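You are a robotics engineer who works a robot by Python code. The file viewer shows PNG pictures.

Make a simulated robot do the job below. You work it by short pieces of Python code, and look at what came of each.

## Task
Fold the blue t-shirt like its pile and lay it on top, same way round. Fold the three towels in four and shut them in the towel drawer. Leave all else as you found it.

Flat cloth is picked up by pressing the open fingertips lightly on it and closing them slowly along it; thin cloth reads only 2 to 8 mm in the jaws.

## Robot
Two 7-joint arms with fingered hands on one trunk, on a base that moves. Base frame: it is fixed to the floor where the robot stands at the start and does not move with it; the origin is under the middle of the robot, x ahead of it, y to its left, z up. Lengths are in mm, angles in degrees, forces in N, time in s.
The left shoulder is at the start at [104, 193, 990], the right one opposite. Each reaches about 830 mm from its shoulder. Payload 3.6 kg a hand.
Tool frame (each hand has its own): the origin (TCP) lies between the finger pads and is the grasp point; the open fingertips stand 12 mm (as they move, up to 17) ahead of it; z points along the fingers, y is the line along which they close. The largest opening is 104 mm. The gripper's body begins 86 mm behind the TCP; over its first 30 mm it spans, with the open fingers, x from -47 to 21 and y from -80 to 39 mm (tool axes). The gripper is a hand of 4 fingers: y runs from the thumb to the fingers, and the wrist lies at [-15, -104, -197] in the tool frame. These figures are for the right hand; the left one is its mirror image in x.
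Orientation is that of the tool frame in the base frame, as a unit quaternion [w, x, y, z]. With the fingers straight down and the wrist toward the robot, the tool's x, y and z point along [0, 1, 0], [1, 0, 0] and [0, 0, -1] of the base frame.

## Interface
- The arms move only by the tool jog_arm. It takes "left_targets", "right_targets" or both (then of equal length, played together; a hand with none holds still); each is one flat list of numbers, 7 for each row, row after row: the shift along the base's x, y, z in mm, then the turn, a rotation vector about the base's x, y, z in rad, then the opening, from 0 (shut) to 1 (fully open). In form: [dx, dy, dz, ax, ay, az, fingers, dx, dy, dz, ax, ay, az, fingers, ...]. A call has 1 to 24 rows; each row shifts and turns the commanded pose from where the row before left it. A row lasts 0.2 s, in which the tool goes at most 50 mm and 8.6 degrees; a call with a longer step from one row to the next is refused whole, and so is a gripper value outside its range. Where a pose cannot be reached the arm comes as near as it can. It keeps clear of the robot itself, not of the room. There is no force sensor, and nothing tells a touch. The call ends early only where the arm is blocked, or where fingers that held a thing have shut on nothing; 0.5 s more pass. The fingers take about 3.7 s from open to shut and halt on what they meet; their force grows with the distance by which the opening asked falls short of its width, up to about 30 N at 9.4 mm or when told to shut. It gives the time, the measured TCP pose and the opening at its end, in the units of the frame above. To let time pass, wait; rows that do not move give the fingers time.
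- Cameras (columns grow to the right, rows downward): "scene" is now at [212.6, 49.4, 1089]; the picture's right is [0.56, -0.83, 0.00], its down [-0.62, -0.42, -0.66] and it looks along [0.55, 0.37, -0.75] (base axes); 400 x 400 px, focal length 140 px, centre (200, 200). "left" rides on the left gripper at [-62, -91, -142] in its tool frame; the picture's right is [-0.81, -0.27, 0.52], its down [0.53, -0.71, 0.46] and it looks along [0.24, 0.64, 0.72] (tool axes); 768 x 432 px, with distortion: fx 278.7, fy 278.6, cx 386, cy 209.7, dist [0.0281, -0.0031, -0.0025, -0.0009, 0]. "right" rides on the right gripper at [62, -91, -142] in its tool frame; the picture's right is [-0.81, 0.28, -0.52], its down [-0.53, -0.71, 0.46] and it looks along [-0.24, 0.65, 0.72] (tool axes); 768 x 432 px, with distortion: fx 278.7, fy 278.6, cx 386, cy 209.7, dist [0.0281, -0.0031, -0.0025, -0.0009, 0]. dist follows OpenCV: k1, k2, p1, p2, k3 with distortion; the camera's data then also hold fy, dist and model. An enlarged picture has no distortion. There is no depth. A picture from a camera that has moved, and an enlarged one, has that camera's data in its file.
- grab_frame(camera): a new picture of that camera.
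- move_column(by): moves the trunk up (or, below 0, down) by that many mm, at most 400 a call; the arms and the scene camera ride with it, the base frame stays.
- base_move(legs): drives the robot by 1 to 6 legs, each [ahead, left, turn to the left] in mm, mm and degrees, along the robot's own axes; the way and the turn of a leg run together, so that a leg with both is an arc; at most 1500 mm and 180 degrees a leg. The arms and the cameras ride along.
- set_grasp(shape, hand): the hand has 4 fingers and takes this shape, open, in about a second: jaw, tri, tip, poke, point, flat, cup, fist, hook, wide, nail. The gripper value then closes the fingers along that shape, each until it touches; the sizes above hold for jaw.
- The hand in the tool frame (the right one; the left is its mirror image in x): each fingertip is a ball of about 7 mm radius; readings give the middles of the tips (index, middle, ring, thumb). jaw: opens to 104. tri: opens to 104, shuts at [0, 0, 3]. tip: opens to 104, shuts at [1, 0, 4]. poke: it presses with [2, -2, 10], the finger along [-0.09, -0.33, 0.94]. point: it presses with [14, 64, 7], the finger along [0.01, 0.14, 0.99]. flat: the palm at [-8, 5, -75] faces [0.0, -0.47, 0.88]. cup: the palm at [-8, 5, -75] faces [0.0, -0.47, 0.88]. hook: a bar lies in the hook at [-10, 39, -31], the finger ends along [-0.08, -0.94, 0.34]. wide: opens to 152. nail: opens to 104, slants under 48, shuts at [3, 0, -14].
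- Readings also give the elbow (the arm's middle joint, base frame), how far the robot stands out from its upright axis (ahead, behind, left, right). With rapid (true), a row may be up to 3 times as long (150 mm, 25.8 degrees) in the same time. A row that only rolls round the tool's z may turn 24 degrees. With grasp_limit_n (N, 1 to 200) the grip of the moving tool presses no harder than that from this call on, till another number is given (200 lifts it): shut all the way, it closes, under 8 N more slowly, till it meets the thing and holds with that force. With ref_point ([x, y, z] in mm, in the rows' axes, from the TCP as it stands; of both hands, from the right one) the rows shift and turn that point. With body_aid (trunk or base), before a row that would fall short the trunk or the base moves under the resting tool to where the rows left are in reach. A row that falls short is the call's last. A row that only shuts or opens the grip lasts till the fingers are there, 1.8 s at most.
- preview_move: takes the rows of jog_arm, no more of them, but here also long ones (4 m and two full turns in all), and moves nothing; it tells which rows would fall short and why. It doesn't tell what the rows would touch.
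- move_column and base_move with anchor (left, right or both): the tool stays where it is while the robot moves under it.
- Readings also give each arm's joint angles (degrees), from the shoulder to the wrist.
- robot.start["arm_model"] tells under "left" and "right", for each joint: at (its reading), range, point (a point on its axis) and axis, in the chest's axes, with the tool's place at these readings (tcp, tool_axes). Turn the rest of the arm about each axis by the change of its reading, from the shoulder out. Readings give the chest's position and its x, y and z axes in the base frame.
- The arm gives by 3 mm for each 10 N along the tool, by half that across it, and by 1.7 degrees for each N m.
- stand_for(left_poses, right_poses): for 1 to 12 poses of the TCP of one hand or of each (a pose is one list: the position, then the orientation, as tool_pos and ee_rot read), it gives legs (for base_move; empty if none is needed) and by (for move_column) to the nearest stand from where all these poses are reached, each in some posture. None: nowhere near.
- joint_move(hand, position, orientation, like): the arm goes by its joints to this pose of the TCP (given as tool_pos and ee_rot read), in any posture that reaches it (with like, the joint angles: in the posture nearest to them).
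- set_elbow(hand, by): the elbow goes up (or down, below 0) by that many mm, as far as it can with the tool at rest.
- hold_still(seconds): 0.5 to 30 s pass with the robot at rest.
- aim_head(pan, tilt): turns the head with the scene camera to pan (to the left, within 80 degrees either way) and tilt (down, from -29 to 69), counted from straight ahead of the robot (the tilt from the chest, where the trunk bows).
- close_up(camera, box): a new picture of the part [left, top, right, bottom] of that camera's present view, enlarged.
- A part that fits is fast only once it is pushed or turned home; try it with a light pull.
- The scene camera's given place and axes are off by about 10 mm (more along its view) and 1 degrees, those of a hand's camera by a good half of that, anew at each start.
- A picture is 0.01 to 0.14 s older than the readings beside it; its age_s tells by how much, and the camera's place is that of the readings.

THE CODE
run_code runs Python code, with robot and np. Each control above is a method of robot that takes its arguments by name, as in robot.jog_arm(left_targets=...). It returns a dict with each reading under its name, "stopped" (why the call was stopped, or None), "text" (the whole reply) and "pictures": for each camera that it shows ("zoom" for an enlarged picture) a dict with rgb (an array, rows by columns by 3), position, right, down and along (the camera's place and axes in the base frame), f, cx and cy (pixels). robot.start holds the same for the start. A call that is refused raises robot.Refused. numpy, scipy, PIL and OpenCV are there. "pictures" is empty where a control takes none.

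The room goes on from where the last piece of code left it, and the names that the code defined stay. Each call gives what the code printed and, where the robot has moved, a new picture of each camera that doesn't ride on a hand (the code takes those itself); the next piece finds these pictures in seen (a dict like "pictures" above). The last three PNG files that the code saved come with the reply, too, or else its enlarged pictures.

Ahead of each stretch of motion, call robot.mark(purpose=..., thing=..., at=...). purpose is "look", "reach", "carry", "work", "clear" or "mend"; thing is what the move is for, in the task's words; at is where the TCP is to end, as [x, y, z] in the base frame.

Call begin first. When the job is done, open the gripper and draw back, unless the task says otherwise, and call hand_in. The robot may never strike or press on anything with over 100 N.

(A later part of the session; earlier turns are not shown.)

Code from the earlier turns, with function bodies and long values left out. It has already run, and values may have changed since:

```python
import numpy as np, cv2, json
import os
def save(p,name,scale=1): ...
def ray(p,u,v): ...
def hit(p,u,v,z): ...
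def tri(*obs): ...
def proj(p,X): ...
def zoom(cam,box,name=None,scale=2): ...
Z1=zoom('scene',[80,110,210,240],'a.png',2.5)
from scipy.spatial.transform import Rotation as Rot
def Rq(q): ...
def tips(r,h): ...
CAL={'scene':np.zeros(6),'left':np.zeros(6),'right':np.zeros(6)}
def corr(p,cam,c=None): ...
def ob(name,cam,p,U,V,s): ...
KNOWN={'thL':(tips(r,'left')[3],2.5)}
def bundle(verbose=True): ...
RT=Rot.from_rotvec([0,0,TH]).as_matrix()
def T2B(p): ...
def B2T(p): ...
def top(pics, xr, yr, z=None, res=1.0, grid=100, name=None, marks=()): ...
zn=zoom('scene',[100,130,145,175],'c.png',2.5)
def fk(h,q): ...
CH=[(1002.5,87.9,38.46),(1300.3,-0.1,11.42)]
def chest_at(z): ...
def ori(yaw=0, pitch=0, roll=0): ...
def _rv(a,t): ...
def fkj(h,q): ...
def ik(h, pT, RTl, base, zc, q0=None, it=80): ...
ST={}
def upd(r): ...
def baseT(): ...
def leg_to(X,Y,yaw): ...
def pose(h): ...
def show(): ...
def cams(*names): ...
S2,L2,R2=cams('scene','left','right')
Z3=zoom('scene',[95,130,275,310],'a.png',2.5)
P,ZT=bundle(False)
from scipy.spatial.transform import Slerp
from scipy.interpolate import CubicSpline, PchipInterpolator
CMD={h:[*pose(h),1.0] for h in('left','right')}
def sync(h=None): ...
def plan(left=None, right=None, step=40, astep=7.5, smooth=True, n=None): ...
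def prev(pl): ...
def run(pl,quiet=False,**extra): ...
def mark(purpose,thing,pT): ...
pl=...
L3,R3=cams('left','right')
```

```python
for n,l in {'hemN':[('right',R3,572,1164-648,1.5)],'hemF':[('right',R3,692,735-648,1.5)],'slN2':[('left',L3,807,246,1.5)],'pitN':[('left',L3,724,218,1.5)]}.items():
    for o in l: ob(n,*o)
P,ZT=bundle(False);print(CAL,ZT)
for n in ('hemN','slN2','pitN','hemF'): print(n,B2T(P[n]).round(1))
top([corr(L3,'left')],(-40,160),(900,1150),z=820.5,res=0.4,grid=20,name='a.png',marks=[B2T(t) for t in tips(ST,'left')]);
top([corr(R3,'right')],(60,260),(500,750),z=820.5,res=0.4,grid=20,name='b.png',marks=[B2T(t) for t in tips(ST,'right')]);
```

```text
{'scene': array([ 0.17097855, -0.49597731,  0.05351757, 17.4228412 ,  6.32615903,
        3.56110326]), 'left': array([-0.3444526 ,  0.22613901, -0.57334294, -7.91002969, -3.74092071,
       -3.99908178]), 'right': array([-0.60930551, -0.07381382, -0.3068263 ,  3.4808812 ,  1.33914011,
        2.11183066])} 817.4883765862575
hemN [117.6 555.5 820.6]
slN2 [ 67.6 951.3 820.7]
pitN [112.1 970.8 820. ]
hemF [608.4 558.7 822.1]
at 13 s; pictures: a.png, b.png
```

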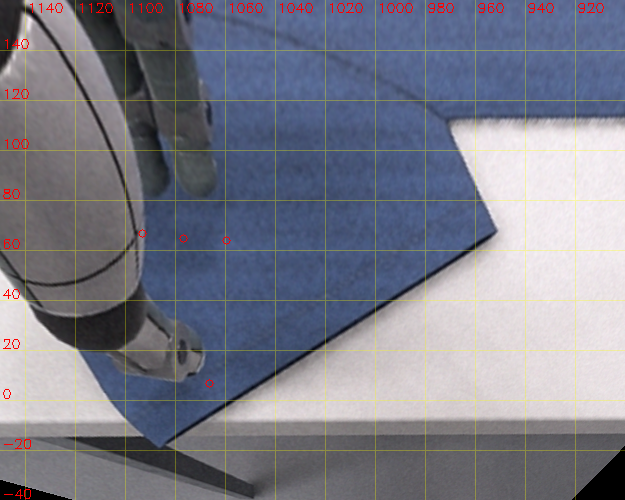

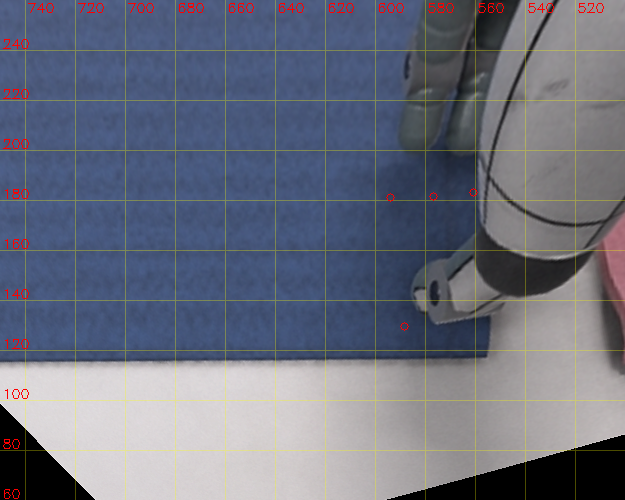

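```python
mark('reach','blue t-shirt',[33,1066,828])
r=run(plan(left=[([33,1066,836],),([33,1066,828],)],right=[([149,588,836],),([149,588,828],)],step=9))
print(ST['left_fingertips'],ST['right_fingertips'])
for h in('left','right'): print(B2T(tips(ST,h)).round(1))
def handzoom(name='b.png'):
    a=zoom('left',[290,170,490,370]);b=zoom('right',[278,170,478,370]);save(np.hstack([a['rgb'],b['rgb']]),name,1.5);return a,b
handzoom();
```

```text
left [  33.7 1065.9  832.1] err [ 0.7 -0.1  4.1] w 44.5 tipz [3.8, 3.2, -0.6, 2.4] q [ 21.  39. -32. 103.  16. -59.  38.]
right [150.2 588.  832.9] err [1.2 0.  4.9] w 44.5 tipz [4.4, 3.4, -0.1, 2.4] q [ 34.  22. -15.  76.  19. -56.  11.]
[[-5.7, 29.1, 3.8], [11.1, 28.3, 3.2], [27.2, 30.4, -0.6], [0.5, -29.7, 2.4]] [[5.8, 27.6, 4.4], [-10.6, 29.2, 3.4], [-27.5, 29.6, -0.1], [-0.3, -29.6, 2.4]]
[[  62.8 1060.2  828.4]
 [  62.  1077.   829. ]
 [  64.  1093.1  832.9]
 [   4.  1066.4  829.6]]
[[177.8 593.9 828.8]
 [179.4 577.5 829.7]
 [179.8 560.5 833.2]
 [120.6 587.7 830.2]]
at 14 s; pictures: scene
```

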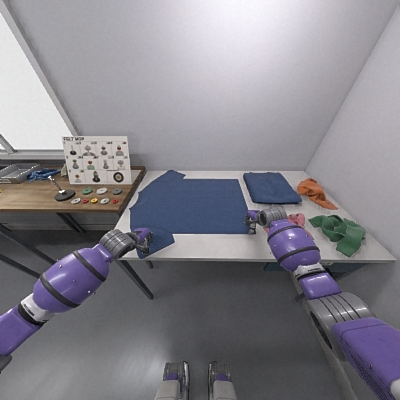

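```python
print(os.path.getmtime('b.png'))
r=run(plan(left=[([33,1066,829],None,0)],right=[([149,588,829.5],None,0)],n=12))
print(ST['left_fingertips'],ST['right_fingertips'])
handzoom('h1.png');
```

```text
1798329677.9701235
left [  33.4 1065.2  831.9] err [ 0.4 -0.8  2.9] w 6.0 tipz [4.1, 0.9, 0.0, -1.3] q [ 21.  39. -31. 104.  16. -59.  38.]
right [149.9 588.5 833.2] err [0.9 0.5 3.7] w 5.2 tipz [3.7, 4.1, 0.4, -1.7] q [ 34.  22. -15.  76.  19. -57.  11.]
[[-9.9, 10.8, 4.1], [10.4, 6.2, 0.9], [26.8, 6.6, 0.0], [-1.3, -0.2, -1.3]] [[5.6, 8.6, 3.7], [-12.0, 11.0, 4.1], [-27.5, 5.3, 0.4], [-4.1, -0.5, -1.7]]
at 18 s; pictures: scene
```

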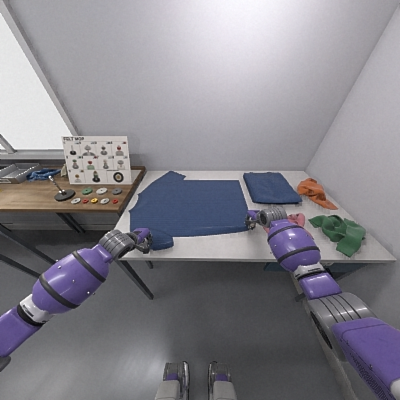

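View /workdir/runs/start0/h1.png

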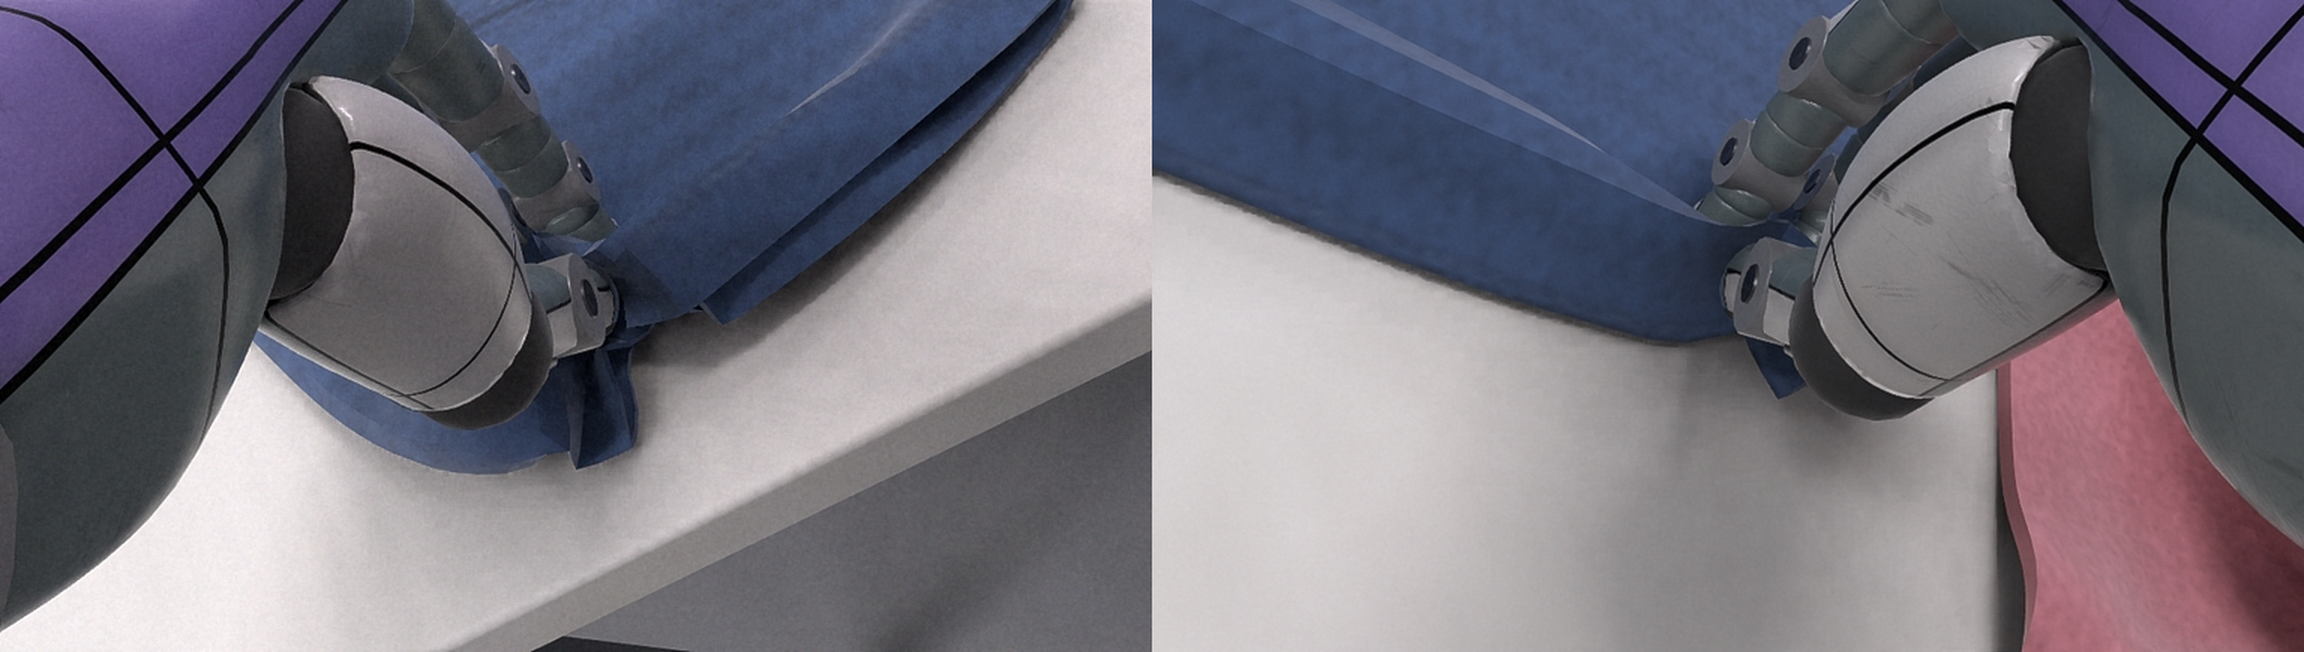

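```python
def handzoom(name='h.png'):
    a=zoom('left',[270,150,500,380]);b=zoom('right',[268,150,498,380]);save(np.hstack([a['rgb'],b['rgb']]),name,1.0);return a,b
def sview(xr,yr,z=None,name='t.png',res=1.0,grid=50,marks=(),tiles=2):
    z=ZT+3 if z is None else z
    S=corr(cams('scene')[0],'scene');pics=[S]
    xs=np.linspace(xr[0],xr[1],tiles+1);ys=np.linspace(yr[0],yr[1],tiles+1)
    for i in range(tiles):
        for j in range(tiles):
            c=T2B([[x,y,z] for x in xs[i:i+2] for y in ys[j:j+2]])
            if ((c-S['position'])@S['along']).min()<30: continue
            uv=proj(S,c);lo=np.clip(uv.min(0)-2,0,400);hi=np.clip(uv.max(0)+2,0,400)
            if (hi-lo).min()<5: continue
            pics.append(corr(zoom('scene',[lo[0],lo[1],hi[0],hi[1]]),'scene'))
    global LASTP;LASTP=pics
    return top(pics,xr,yr,z=z,res=res,grid=grid,name=name,marks=marks)
mark('work','blue t-shirt',[-127,1066,848])
r=run(plan(left=[([20,1066,845],),([-127,1066,848],)],right=[([136,588,845],),([-11,588,848],)],step=22))
handzoom();sview((-200,700),(450,1350));
```

```text
left [-126.9 1066.2  848.8] err [0.1 0.2 0.8] w 2.5 tipz [4.4, 1.8, 0.2, -0.4] q [-12.  52. -23. 132.   1. -59.  54.]
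right [-11.3 588.2 848.2] err [-0.3  0.2  0.2] w 4.5 tipz [4.4, 3.8, -0.2, -0.9] q [  3.  30.  -7. 115.  16. -64.  21.]
at 21 s; pictures: scene, h.png, t.png
```

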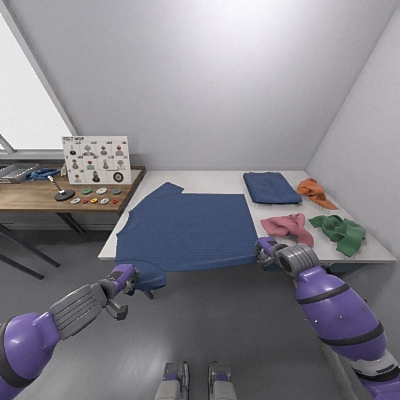

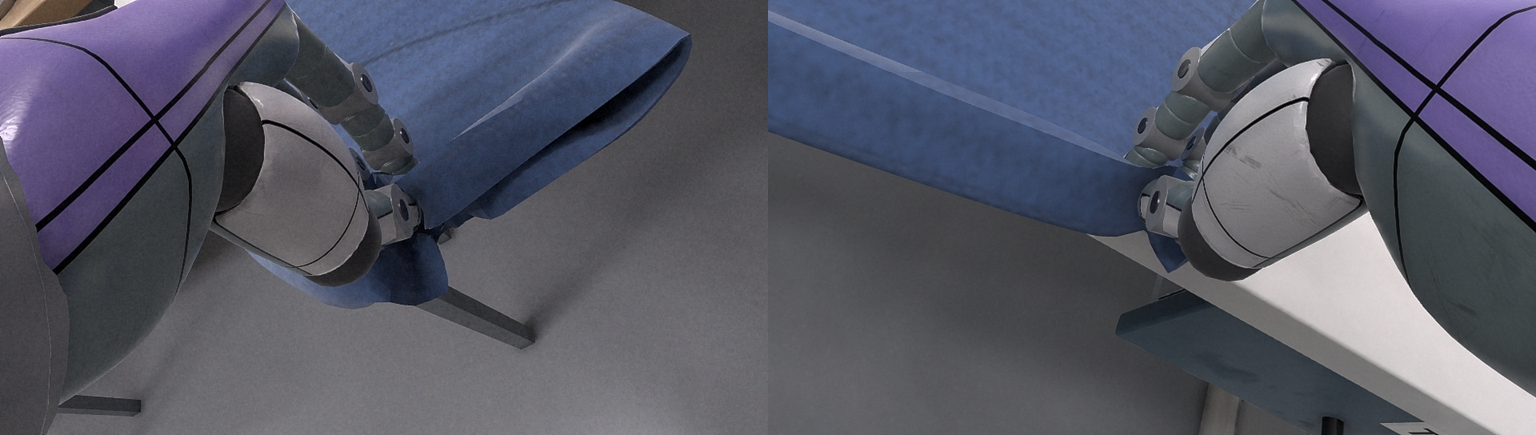

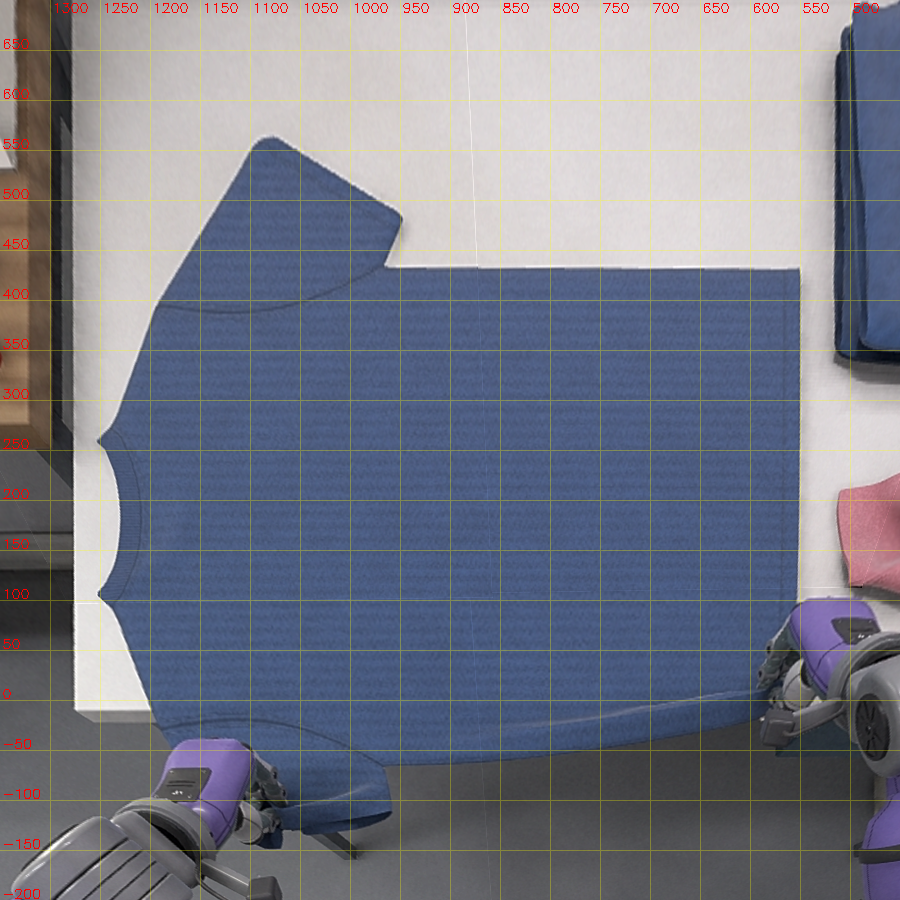

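```python
for pl_,pr_ in((-10,-30),(-18,-30),(-25,-35)):
    pl=plan(left=[([-75,1066,925],ori()),([46,1066,975],ori(0,pl_/3)),([160,1066,925],ori(0,pl_*.7)),([203,1066,848],ori(0,pl_))],
        right=[([5,588,868],ori(0,-5)),([46,588,885],ori(0,pr_/2)),([78,588,870],ori(0,pr_*.8)),([90,588,845],ori(0,pr_))],step=28)
    prev(pl)
```

```text
16 rows every row is in reach
left fingertips at the last pose, as now bent (base frame): [[561.0, 940.0, 842.0], [549.0, 955.0, 845.0], [540.0, 968.0, 847.0], [549.0, 941.0, 848.0]]
right fingertips at the last pose, as now bent (base frame): [[648.0, 470.0, 837.0], [658.0, 454.0, 836.0], [661.0, 437.0, 843.0], [648.0, 459.0, 846.0]]
16 rows every row is in reach
left fingertips at the last pose, as now bent (base frame): [[560.0, 939.0, 841.0], [548.0, 955.0, 844.0], [540.0, 968.0, 847.0], [549.0, 941.0, 848.0]]
right fingertips at the last pose, as now bent (base frame): [[648.0, 470.0, 837.0], [658.0, 454.0, 836.0], [661.0, 437.0, 843.0], [648.0, 459.0, 846.0]]
16 rows left hand would fall short: row 16 (row 16: the arm is stretched; short by 23.0 mm and 2.0 degrees; the last pose is in reach with the trunk moved by -100.0 mm; with body_aid the robot looks for a place from which the rows are in reach)
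left fingertips at the last pose, as now bent (base frame): [[559.0, 939.0, 840.0], [548.0, 955.0, 844.0], [540.0, 968.0, 847.0], [549.0, 941.0, 848.0]]
right fingertips at the last pose, as now bent (base frame): [[647.0, 469.0, 837.0], [657.0, 453.0, 835.0], [661.0, 437.0, 842.0], [648.0, 459.0, 845.0]]
at 21 s; pictures: scene
```

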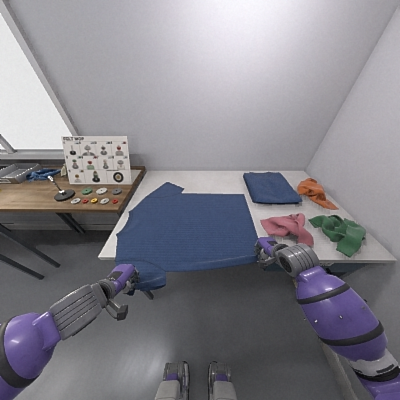

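```python
pl_,pr_=-14,-30
pl=plan(left=[([-75,1066,925],ori()),([46,1066,975],ori(0,pl_/3)),([160,1066,925],ori(0,pl_*.7)),([203,1066,850],ori(0,pl_))],
        right=[([5,588,868],ori(0,-5)),([46,588,885],ori(0,pr_/2)),([78,588,870],ori(0,pr_*.8)),([90,588,847],ori(0,pr_))],step=28)
mark('work','blue t-shirt',[203,1066,850])
r=run(pl)
handzoom();sview((-100,600),(450,1350));zoom('scene',[100,165,290,290],'z.png',2.5);
```

```text
left [ 203.3 1065.3  850.7] err [ 0.3 -0.7  0.7] w 2.5 tipz [4.4, 1.8, 0.2, -0.4] q [ 63.  15. -35.  38.  33. -60.   8.]
right [ 90.3 588.2 846.3] err [ 0.3  0.2 -0.7] w 4.5 tipz [4.4, 3.8, -0.2, -0.9] q [ 46.  21. -20.  66.  27. -88.   8.]
at 24 s; pictures: scene, h.png, t.png, z.png
```

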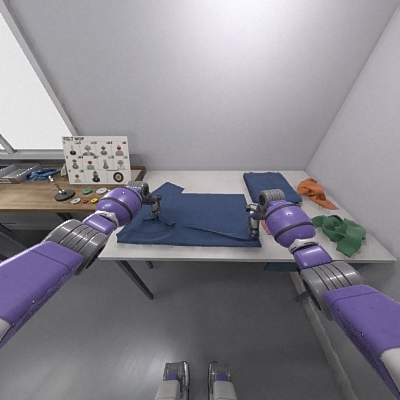

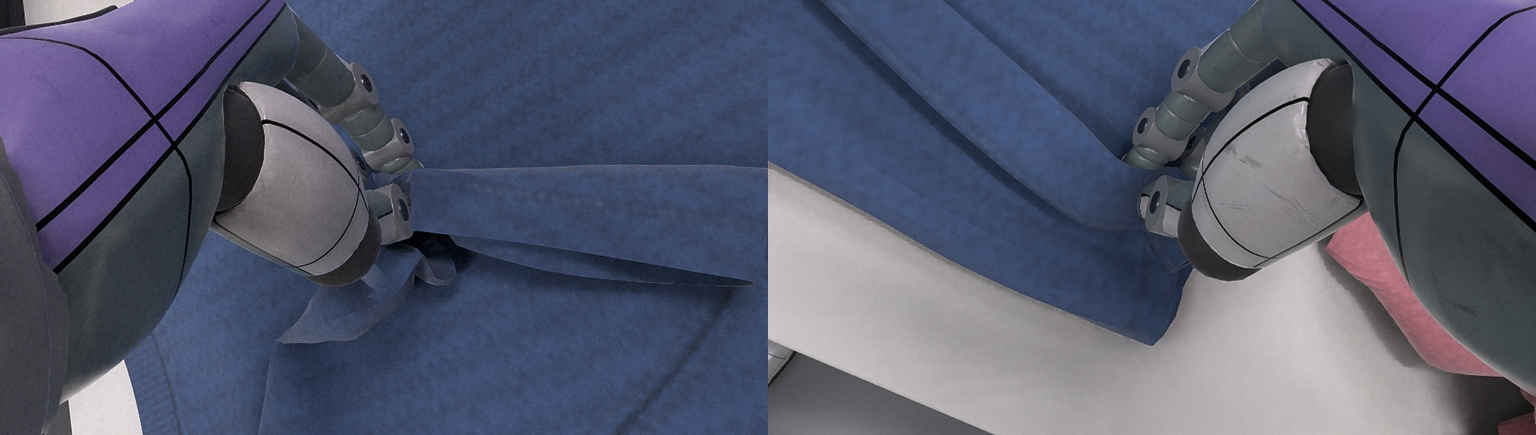

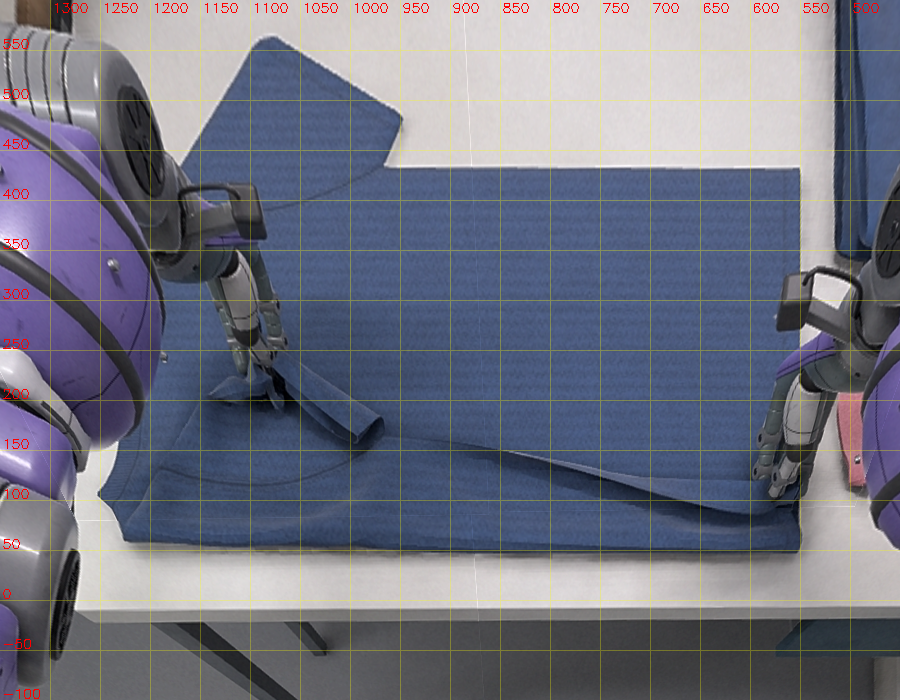

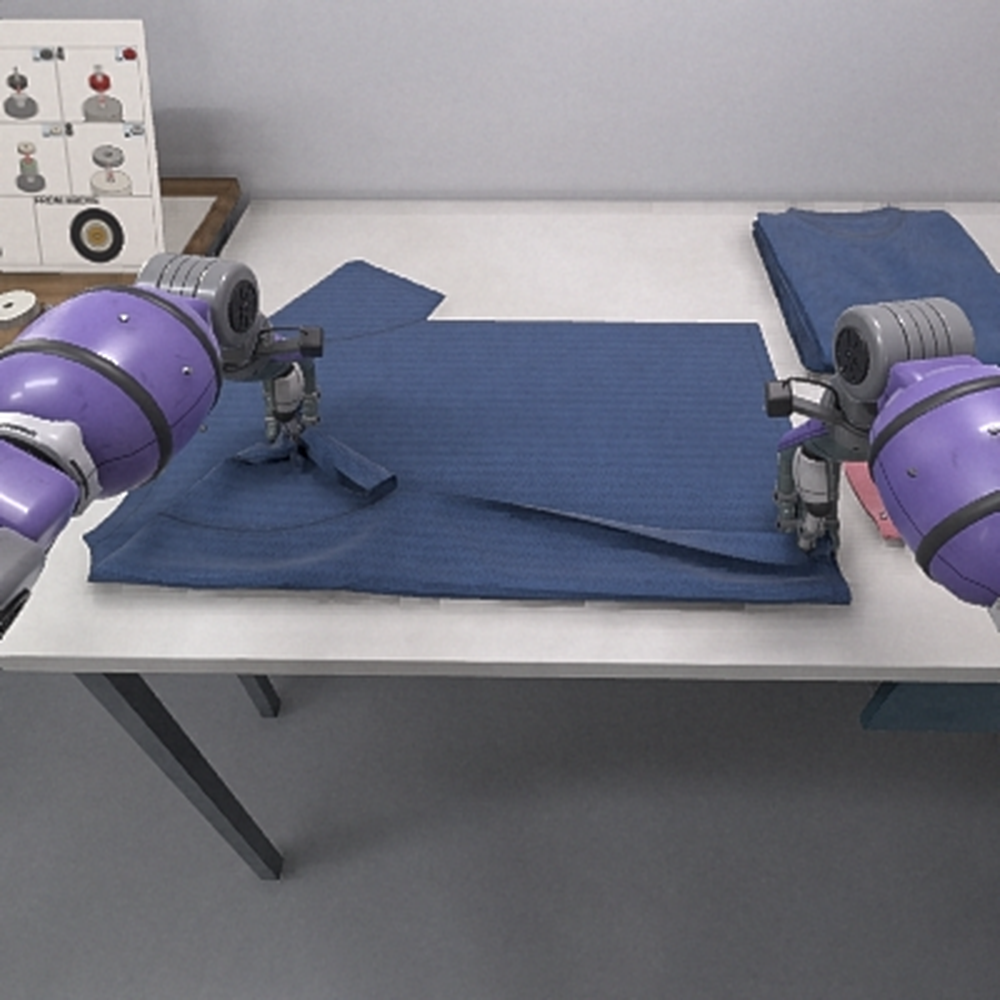

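```python
mark('clear','blue t-shirt',[205,1066,930])
r=run(plan(left=[([198,1066,846],None,0),([203,1066,850],None,30)],right=[([90,588,846],None,0),([96,588,850],None,30)],n=6),quiet=True)
r=run(plan(left=[([205,1066,930],ori(),44)],right=[([125,588,930],ori(),44)],step=20))
sview((-100,600),(450,1350));zoom('scene',[100,165,290,290],'z.png',2.5);
```

```text
left [ 204.8 1066.3  930.5] err [-0.2  0.3  0.5] w 43.0 tipz [4.2, 3.4, 0.5, 3.1] q [ 54.  27. -34.  72.  29. -65.  22.]
right [124.8 587.5 930.1] err [-0.2 -0.5  0.1] w 43.5 tipz [4.0, 3.1, 1.2, 3.2] q [ 33.  27. -13.  97.  22. -75.  16.]
at 28 s; pictures: scene, t.png, z.png
```

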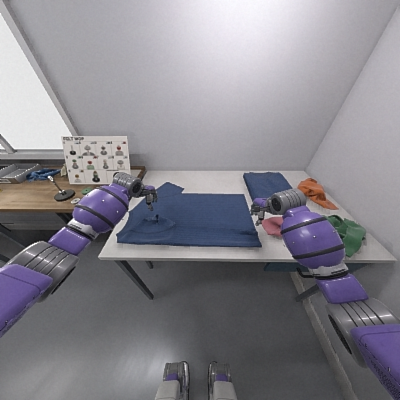

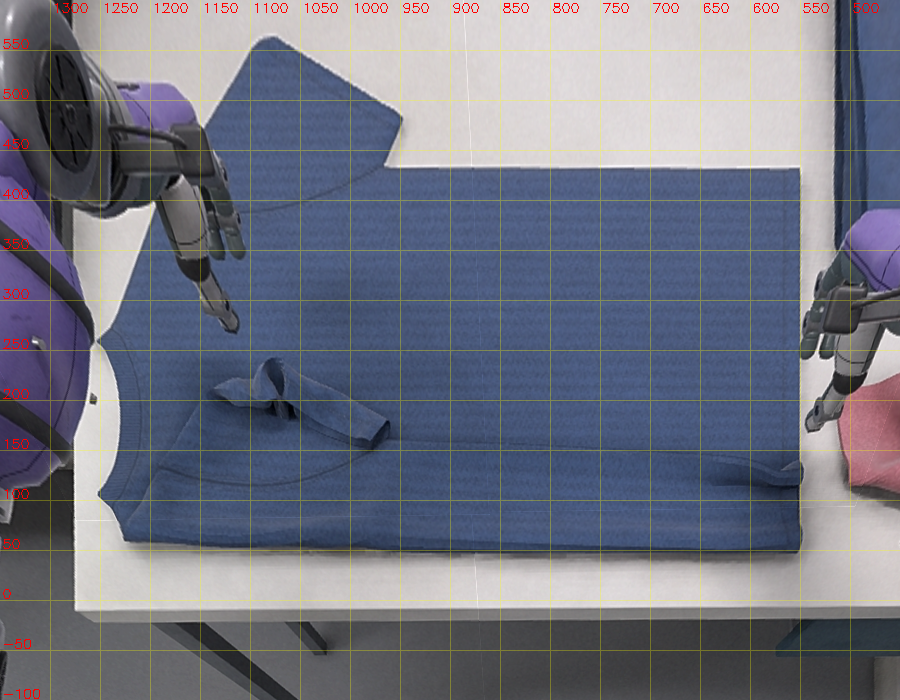

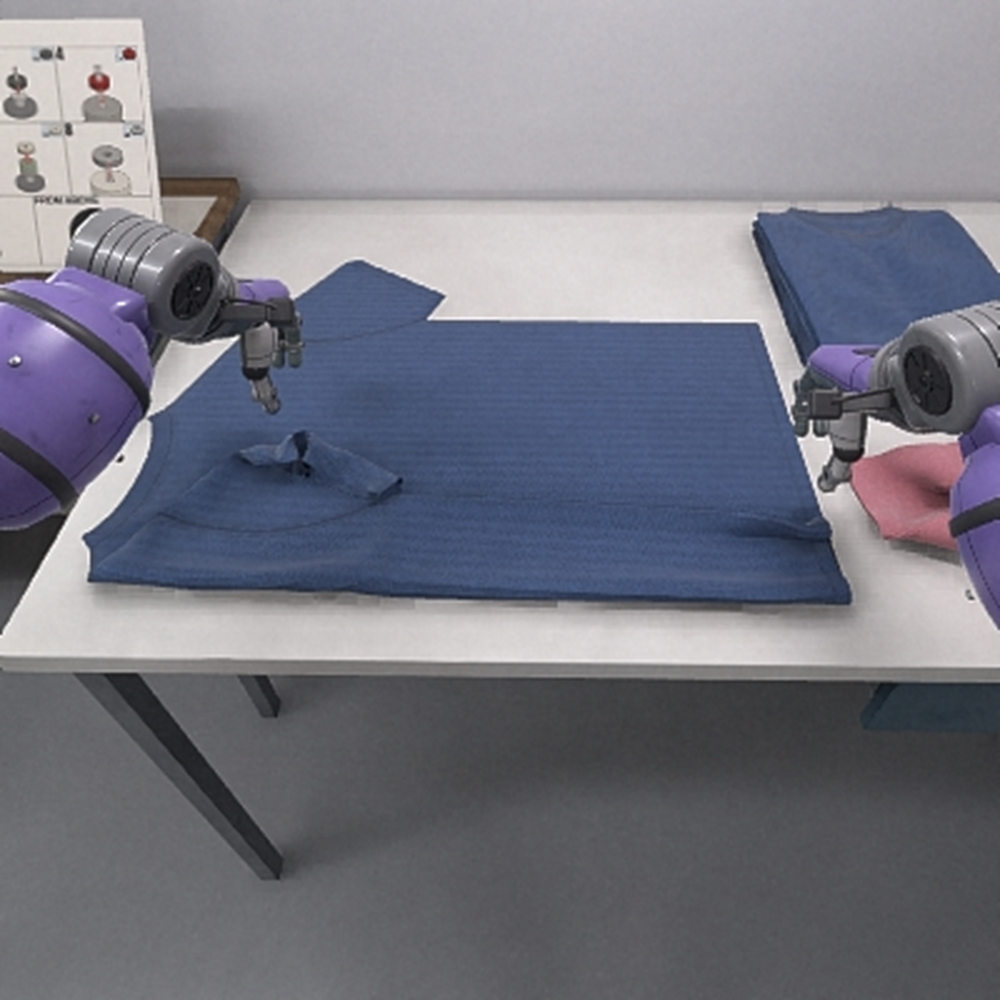

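```python
a=zoom('scene',[138,203,182,247]);b=zoom('scene',[230,210,274,254]);save(np.hstack([a['rgb'],b['rgb']]),'z.png',2)
L,R=cams('left','right');save(np.vstack([L['rgb'],R['rgb']]),'b.png',1.5)
zoom('left',[360,180,600,400],'c.png',1.5);
```

```text
at 28 s; pictures: z.png, b.png, c.png
```

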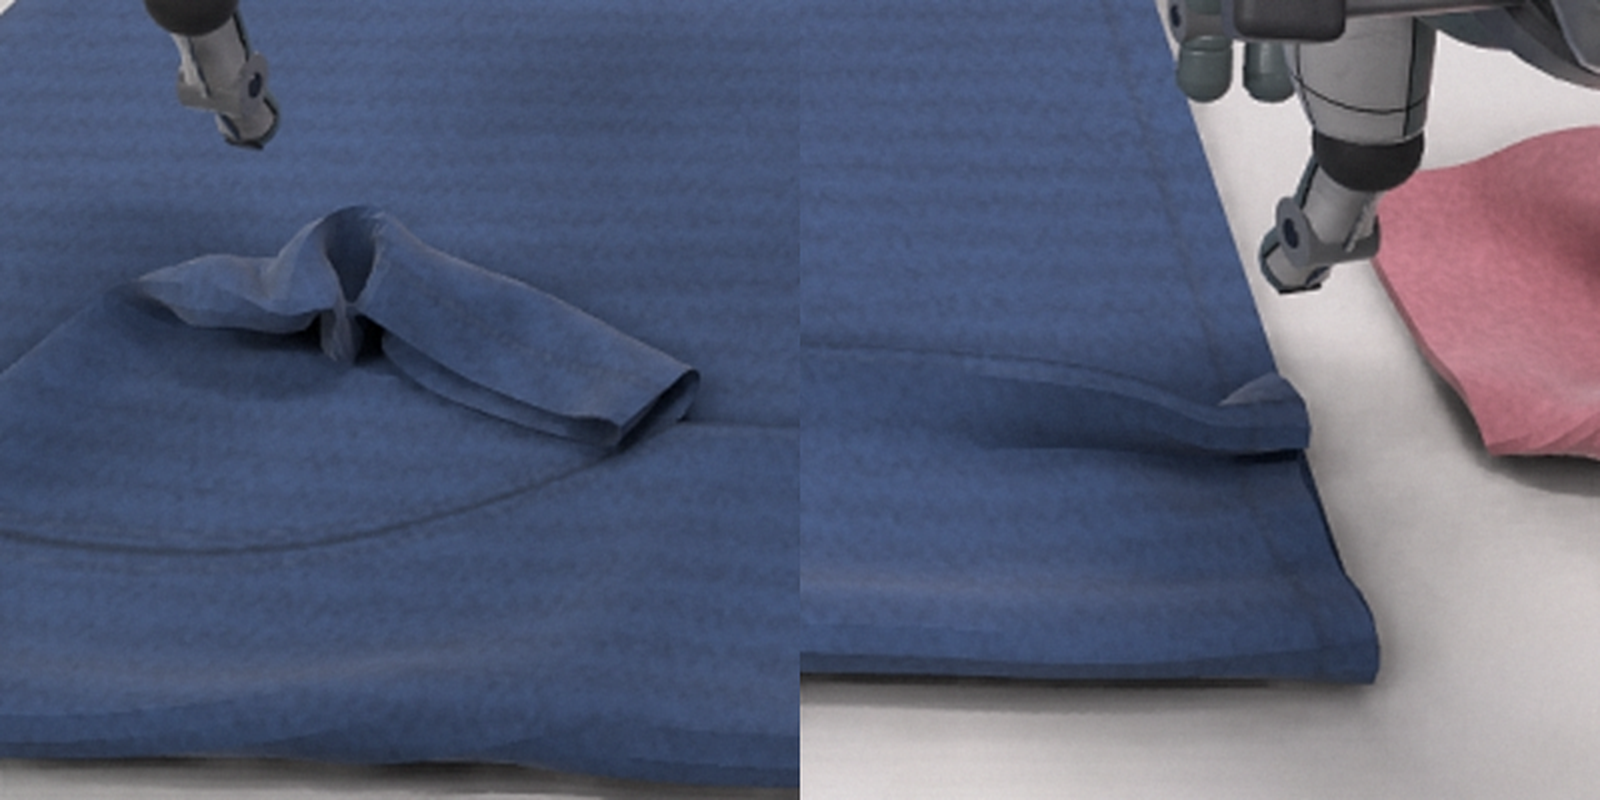

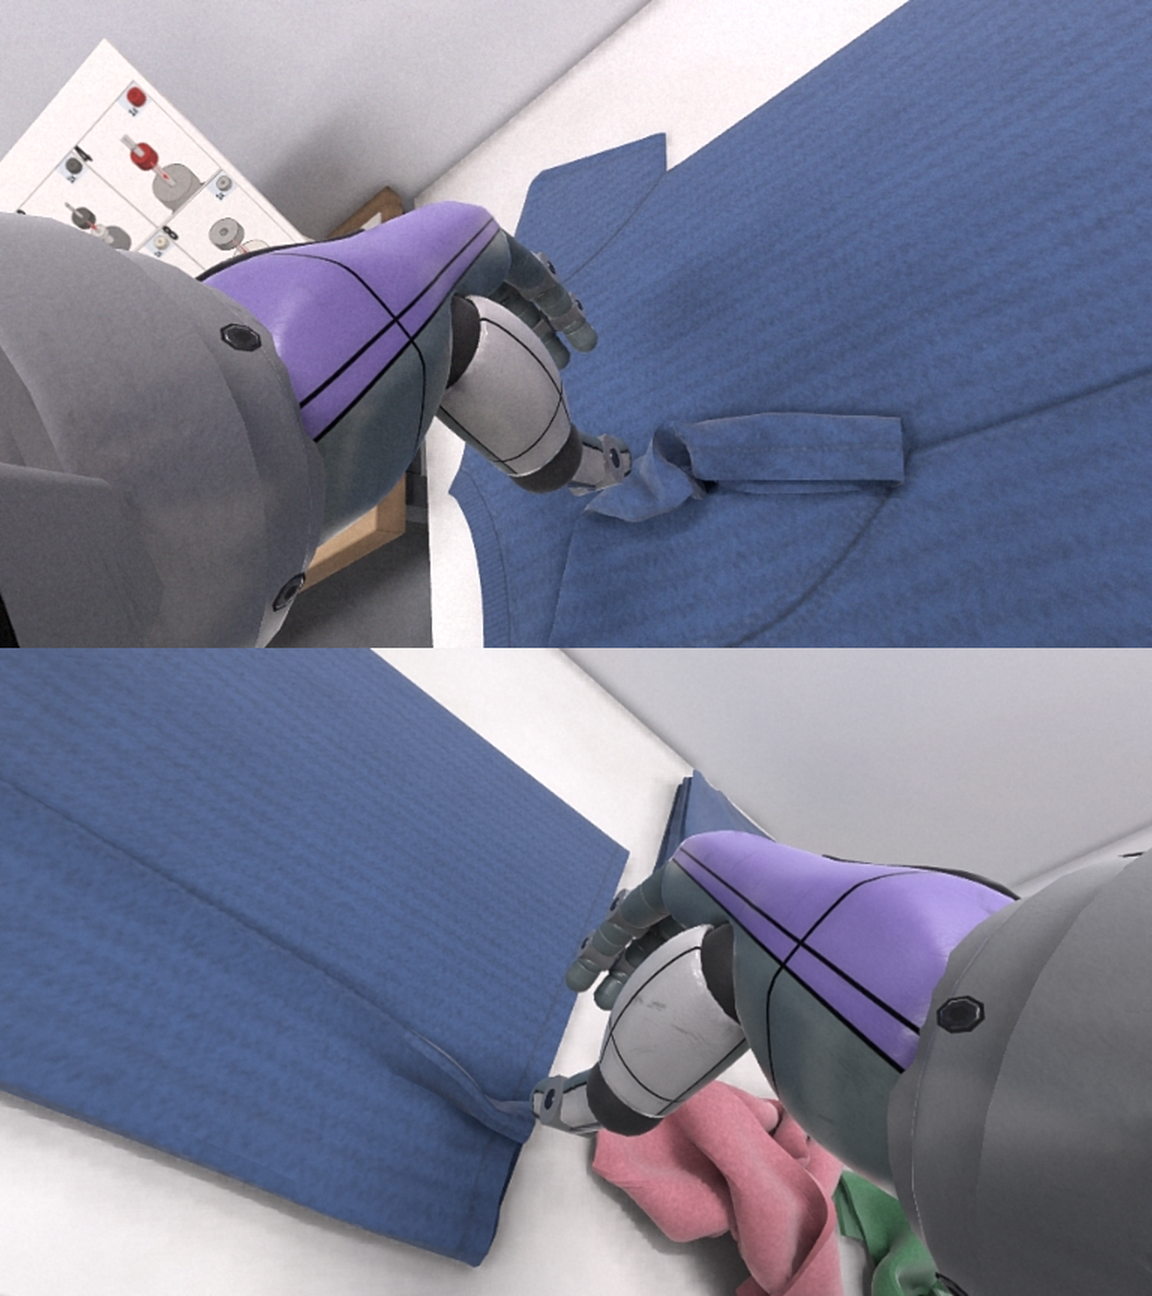

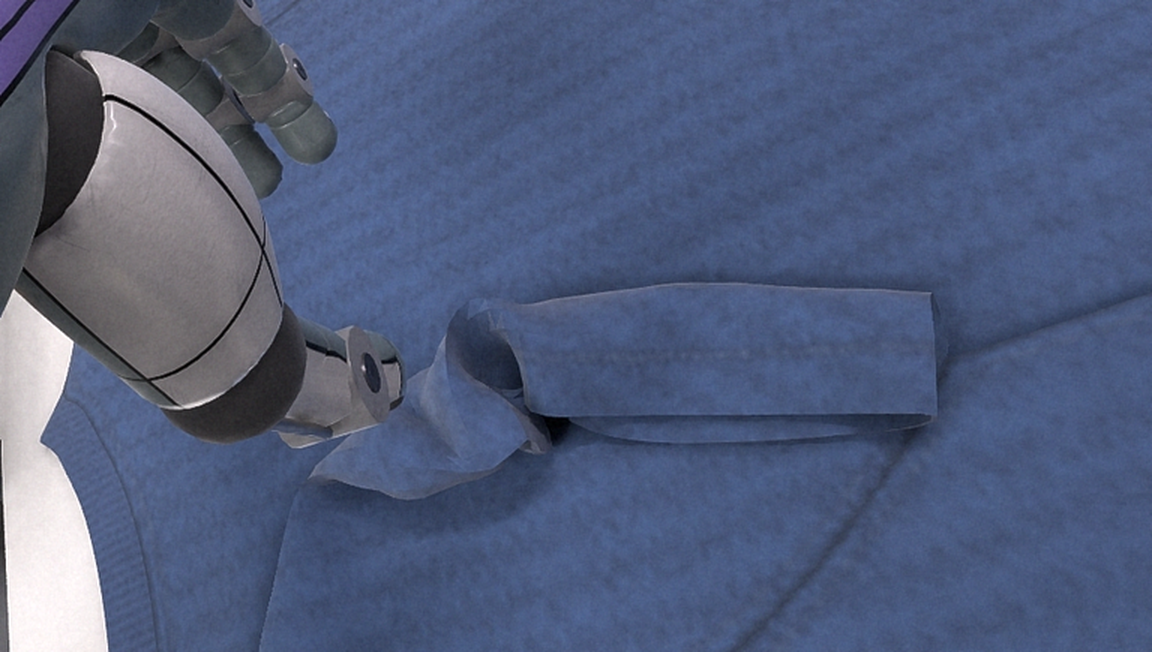

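```python
mark('mend','blue t-shirt',[189,1056,838])
o=ori(0,4)
r=run(plan(left=[([146,1056,865],o,22),([145,1056,835.5],o,16)],right=[([92,582,865],o,16),([90,582,835],o,10)],n=8))
r=run(plan(left=[([189,1056,838],o,104)],right=[([124,582,837],o,78)],n=16))
handzoom();zoom('scene',[100,165,290,290],'z.png',2.5);
```

```text
left [ 145.  1056.7  835.3] err [-0.   0.7 -0.2] w 15.2 tipz [4.2, 4.3, 0.8, 2.6] q [ 37.  28. -34.  80.  18. -52.  30.]
right [ 90.2 581.6 835.6] err [ 0.2 -0.4  0.6] w 12.5 tipz [2.3, 3.3, 1.6, 1.2] q [ 20.  27. -13.  93.  17. -56.  16.]
left [ 189.5 1057.4  838.7] err [0.5 1.4 0.7] w 98.2 tipz [2.9, 4.0, 0.1, 1.0] q [ 46.  24. -35.  66.  20. -48.  25.]
right [123.6 582.5 837.7] err [-0.4  0.5  0.7] w 82.2 tipz [4.3, 3.5, -0.4, 2.8] q [ 26.  25. -14.  86.  18. -55.  14.]
at 34 s; pictures: scene, h.png, z.png
```

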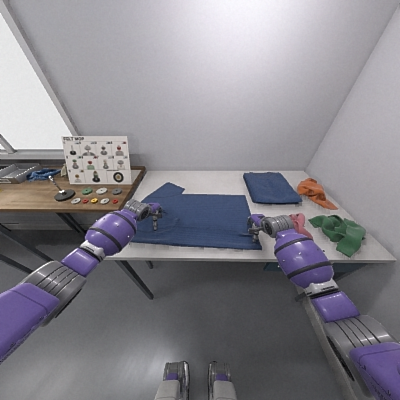

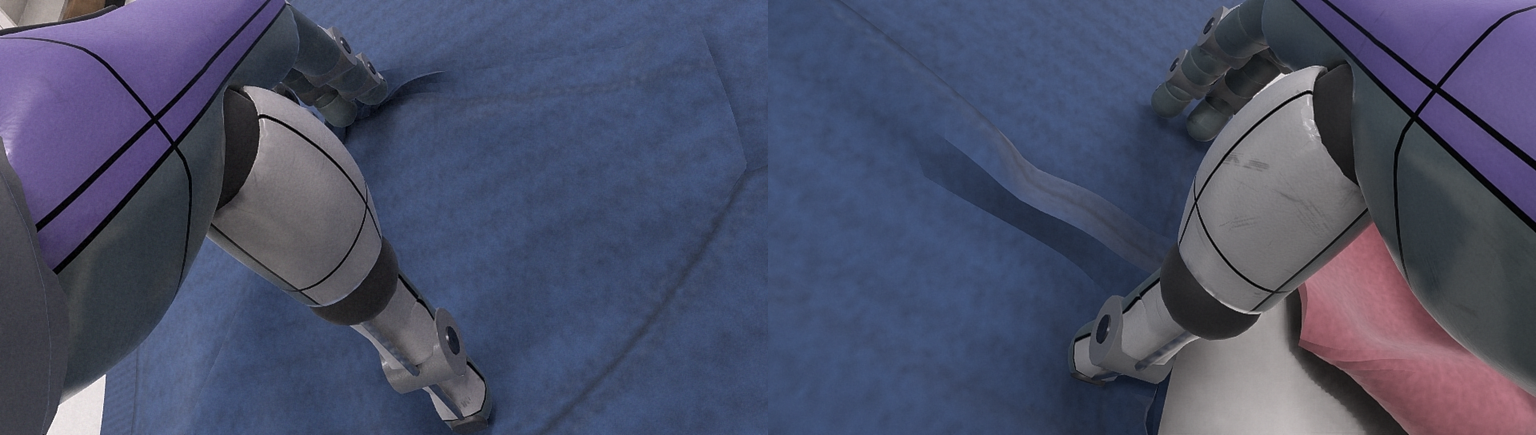

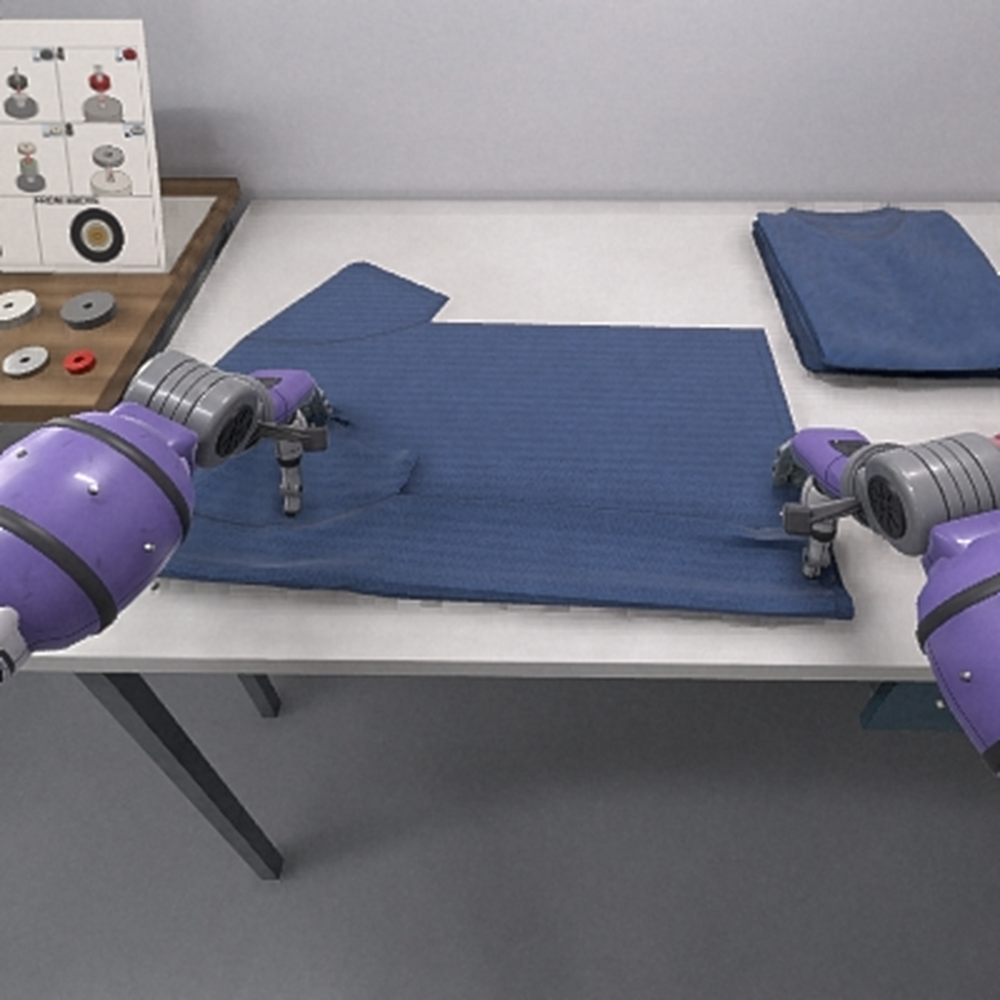

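```python
mark('reach','blue t-shirt',[460,1066,990])
r=run(plan(left=[([194,1056,870],None,95),([240,1066,990],ori(),50)],right=[([126,582,870],None,72),([170,590,990],ori(),44)],n=9))
def base(X,Y,yaw,anchor=None):
    b0=baseT();lg=leg_to(X,Y,yaw)
    r=upd(robot.base_move(legs=[lg],**({'anchor':anchor} if anchor else {})));sync();show();return r
def column(by,anchor=None):
    r=upd(robot.move_column(by=float(by),**({'anchor':anchor} if anchor else {})));sync()
    c=np.array(ST['chest position']);x,y,a=ST['robot x, y, heading'];d=Rot.from_rotvec([0,0,-np.radians(a)]).apply(c-[x,y,0])
    CH.append((c[2],d[0],np.degrees(np.arcsin(-ST['chest axes'][0][2]))));print(CH[-1]);show();return r
base(-200,830,0)
sview((-50,650),(450,1350));
```

```text
left [ 240.6 1066.8  990. ] err [ 0.6  0.8 -0. ] w 53.2 tipz [4.3, 4.5, -0.7, 3.4] q [ 64.  24. -34.  65.  32. -68.  17.]
right [170.1 590.8 988.9] err [ 0.1  0.8 -1.1] w 41.5 tipz [3.8, 3.6, -0.1, 1.9] q [ 46.  26. -15.  90.  24. -81.  14.]
left [ 447.7 1046.2  990.7] y [ 1.   -0.02  0.  ] z [ 0. -0. -1.] w 49.5 q [ 64.  24. -34.  65.  31. -68.  18.] el [  66. 1132. 1139.]
right [368.  571.  989.4] y [ 1.   -0.02  0.  ] z [ 0.  0. -1.] w 42.5 q [ 46.  26. -15.  90.  24. -81.  14.] el [   0.  507. 1078.]
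base [-1.984e+02  8.310e+02 -1.000e-01] chest z 1300.3 t 38.1
at 38 s; pictures: scene, t.png
```

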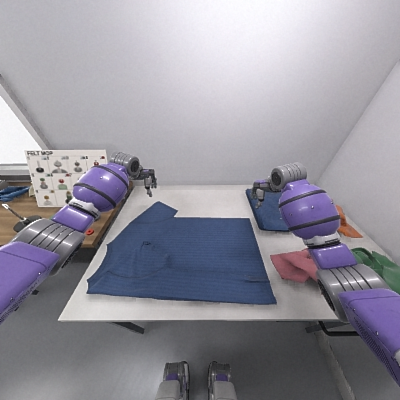

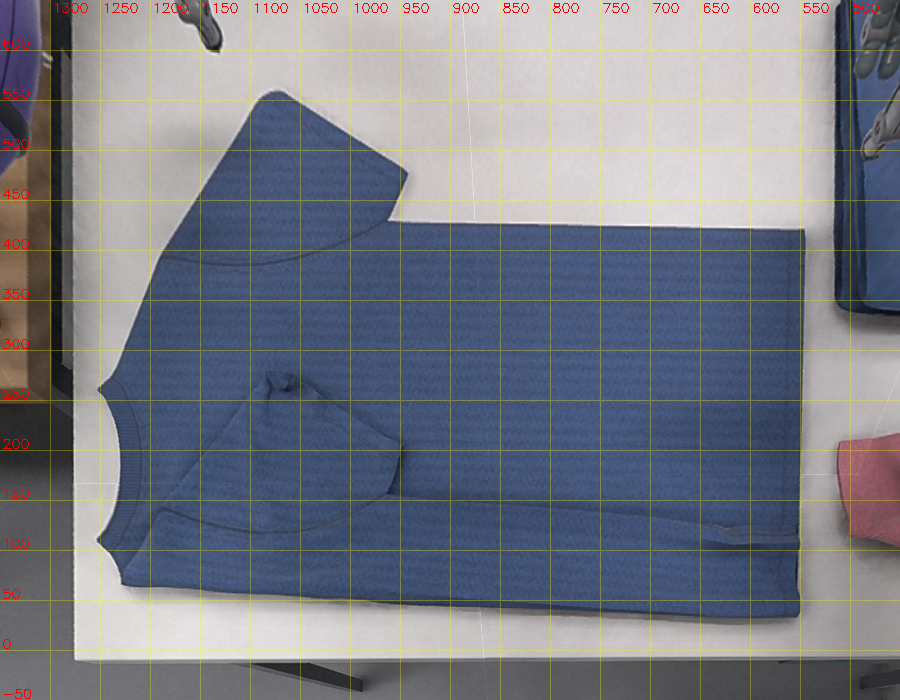

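```python
b=baseT()
for zc in(1240,1210,1180):
    print(zc)
    for n,h,p,o in [('far','left',[520,1060,830],ori(-20)),('top','left',[320,1060,990],ori(0,15)),('end','left',[149,1060,850],ori(15,35)),('hem','right',[396,580,830],ori()),('end','right',[245,580,845],ori(0,35))]:
        print('  ',n,*ik(h,p,o,b,zc,ST[h+'_joint angles']))
L,R=cams('left','right')
top([corr(L,'left')],(420,600),(920,1160),z=821.5,res=0.4,grid=20,name='a.png');
top([corr(R,'right')],(300,480),(500,740),z=821.5,res=0.4,grid=20,name='b.png');
```

```text
1240
   far 24.1 [ 85.   9. -49.   5.  75. -37. -40.] [ 122. 1082. 1113.]
   top 0.0 [ 51.  55. -38. 122.  27. -71.  51.] [ -35. 1270. 1088.]
   end 0.0 [-15.  34. -22. 131. -56. -53.  80.] [-280. 1188.  996.]
   hem 0.0 [ 50.  29. -28.  78.  27. -62.  19.] [  11.  497. 1014.]
   end 0.0 [ -4.  23.  -2. 117.  -7. -24.  30.] [-239.  516.  956.]
1210
   far 7.0 [ 88.  11. -30.  11.  54. -44. -35.] [ 144. 1067. 1112.]
   top 0.0 [ 61.  60. -42. 125.  32. -73.  54.] [ -22. 1283. 1086.]
   end 0.0 [-15.  35. -20. 137. -53. -56.  75.] [-279. 1195.  973.]
   hem 0.0 [ 53.  33. -30.  84.  29. -66.  23.] [ 17. 479. 994.]
   end 0.0 [ -3.  25.  -0. 124.  -5. -30.  30.] [-236.  504.  932.]
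1180
   far 0.0 [ 87.  17. -37.  29.  55. -52. -24.] [ 140. 1098. 1064.]
   top 0.0 [ 72.  63. -47. 128.  37. -75.  57.] [ -10. 1292. 1084.]
   end 9.6 [-15.  36. -18. 143. -49. -58.  70.] [-278. 1198.  949.]
   hem 0.0 [ 59.  38. -33.  90.  33. -70.  27.] [ 26. 459. 981.]
   end 0.0 [ -2.  27.   1. 131.  -3. -35.  29.] [-232.  494.  908.]
at 38 s; pictures: a.png, b.png
```

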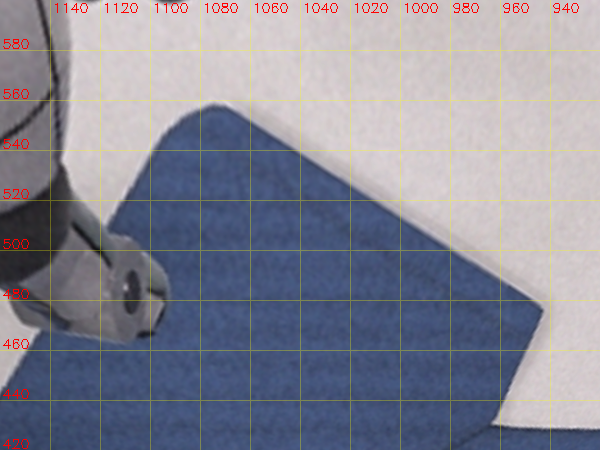

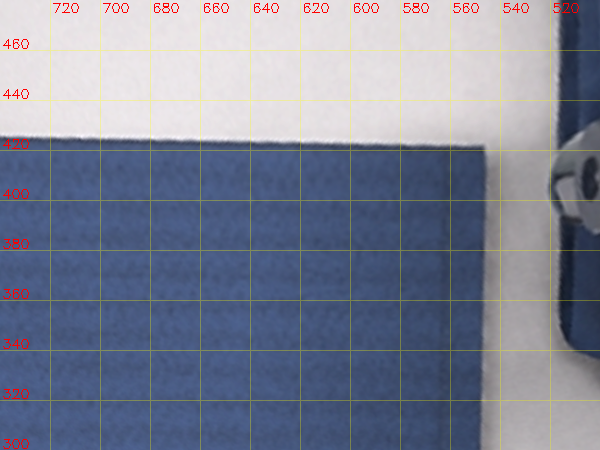

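```python
mark('reach','blue t-shirt',[520,1057,829])
column(-100)
pl=plan(left=[([517,1056,850],ori(-28),29),([520,1057,829],ori(-28),29)],right=[([395,578,850],ori(),29),([396,578,829.5],ori(),29)],step=16)
prev(pl)
```

```text
(np.float64(1193.9), np.float64(45.74256970089914), np.float64(26.737268235820366))
left [ 448.7 1046.2  892.1] y [ 1.   -0.02  0.  ] z [ 0. -0. -1.] w 49.5 q [ 68.  22. -20.  83.  24. -80.  15.] el [  82. 1131.  985.]
right [369.  570.9 890.7] y [ 1.   -0.02 -0.  ] z [-0. -0. -1.] w 42.5 q [ 54.  27. -10. 103.  24. -88.  16.] el [ 18. 497. 950.]
base [-1.982e+02  8.310e+02 -1.000e-01] chest z 1193.9 t 39.9
7 rows every row is in reach
left fingertips at the last pose, as now bent (base frame): [[872.0, 1058.0, 823.0], [873.0, 1075.0, 823.0], [874.0, 1091.0, 827.0], [807.0, 1068.0, 824.0]]
right fingertips at the last pose, as now bent (base frame): [[952.0, 597.0, 824.0], [959.0, 582.0, 824.0], [967.0, 568.0, 828.0], [902.0, 567.0, 825.0]]
at 40 s; pictures: scene
```

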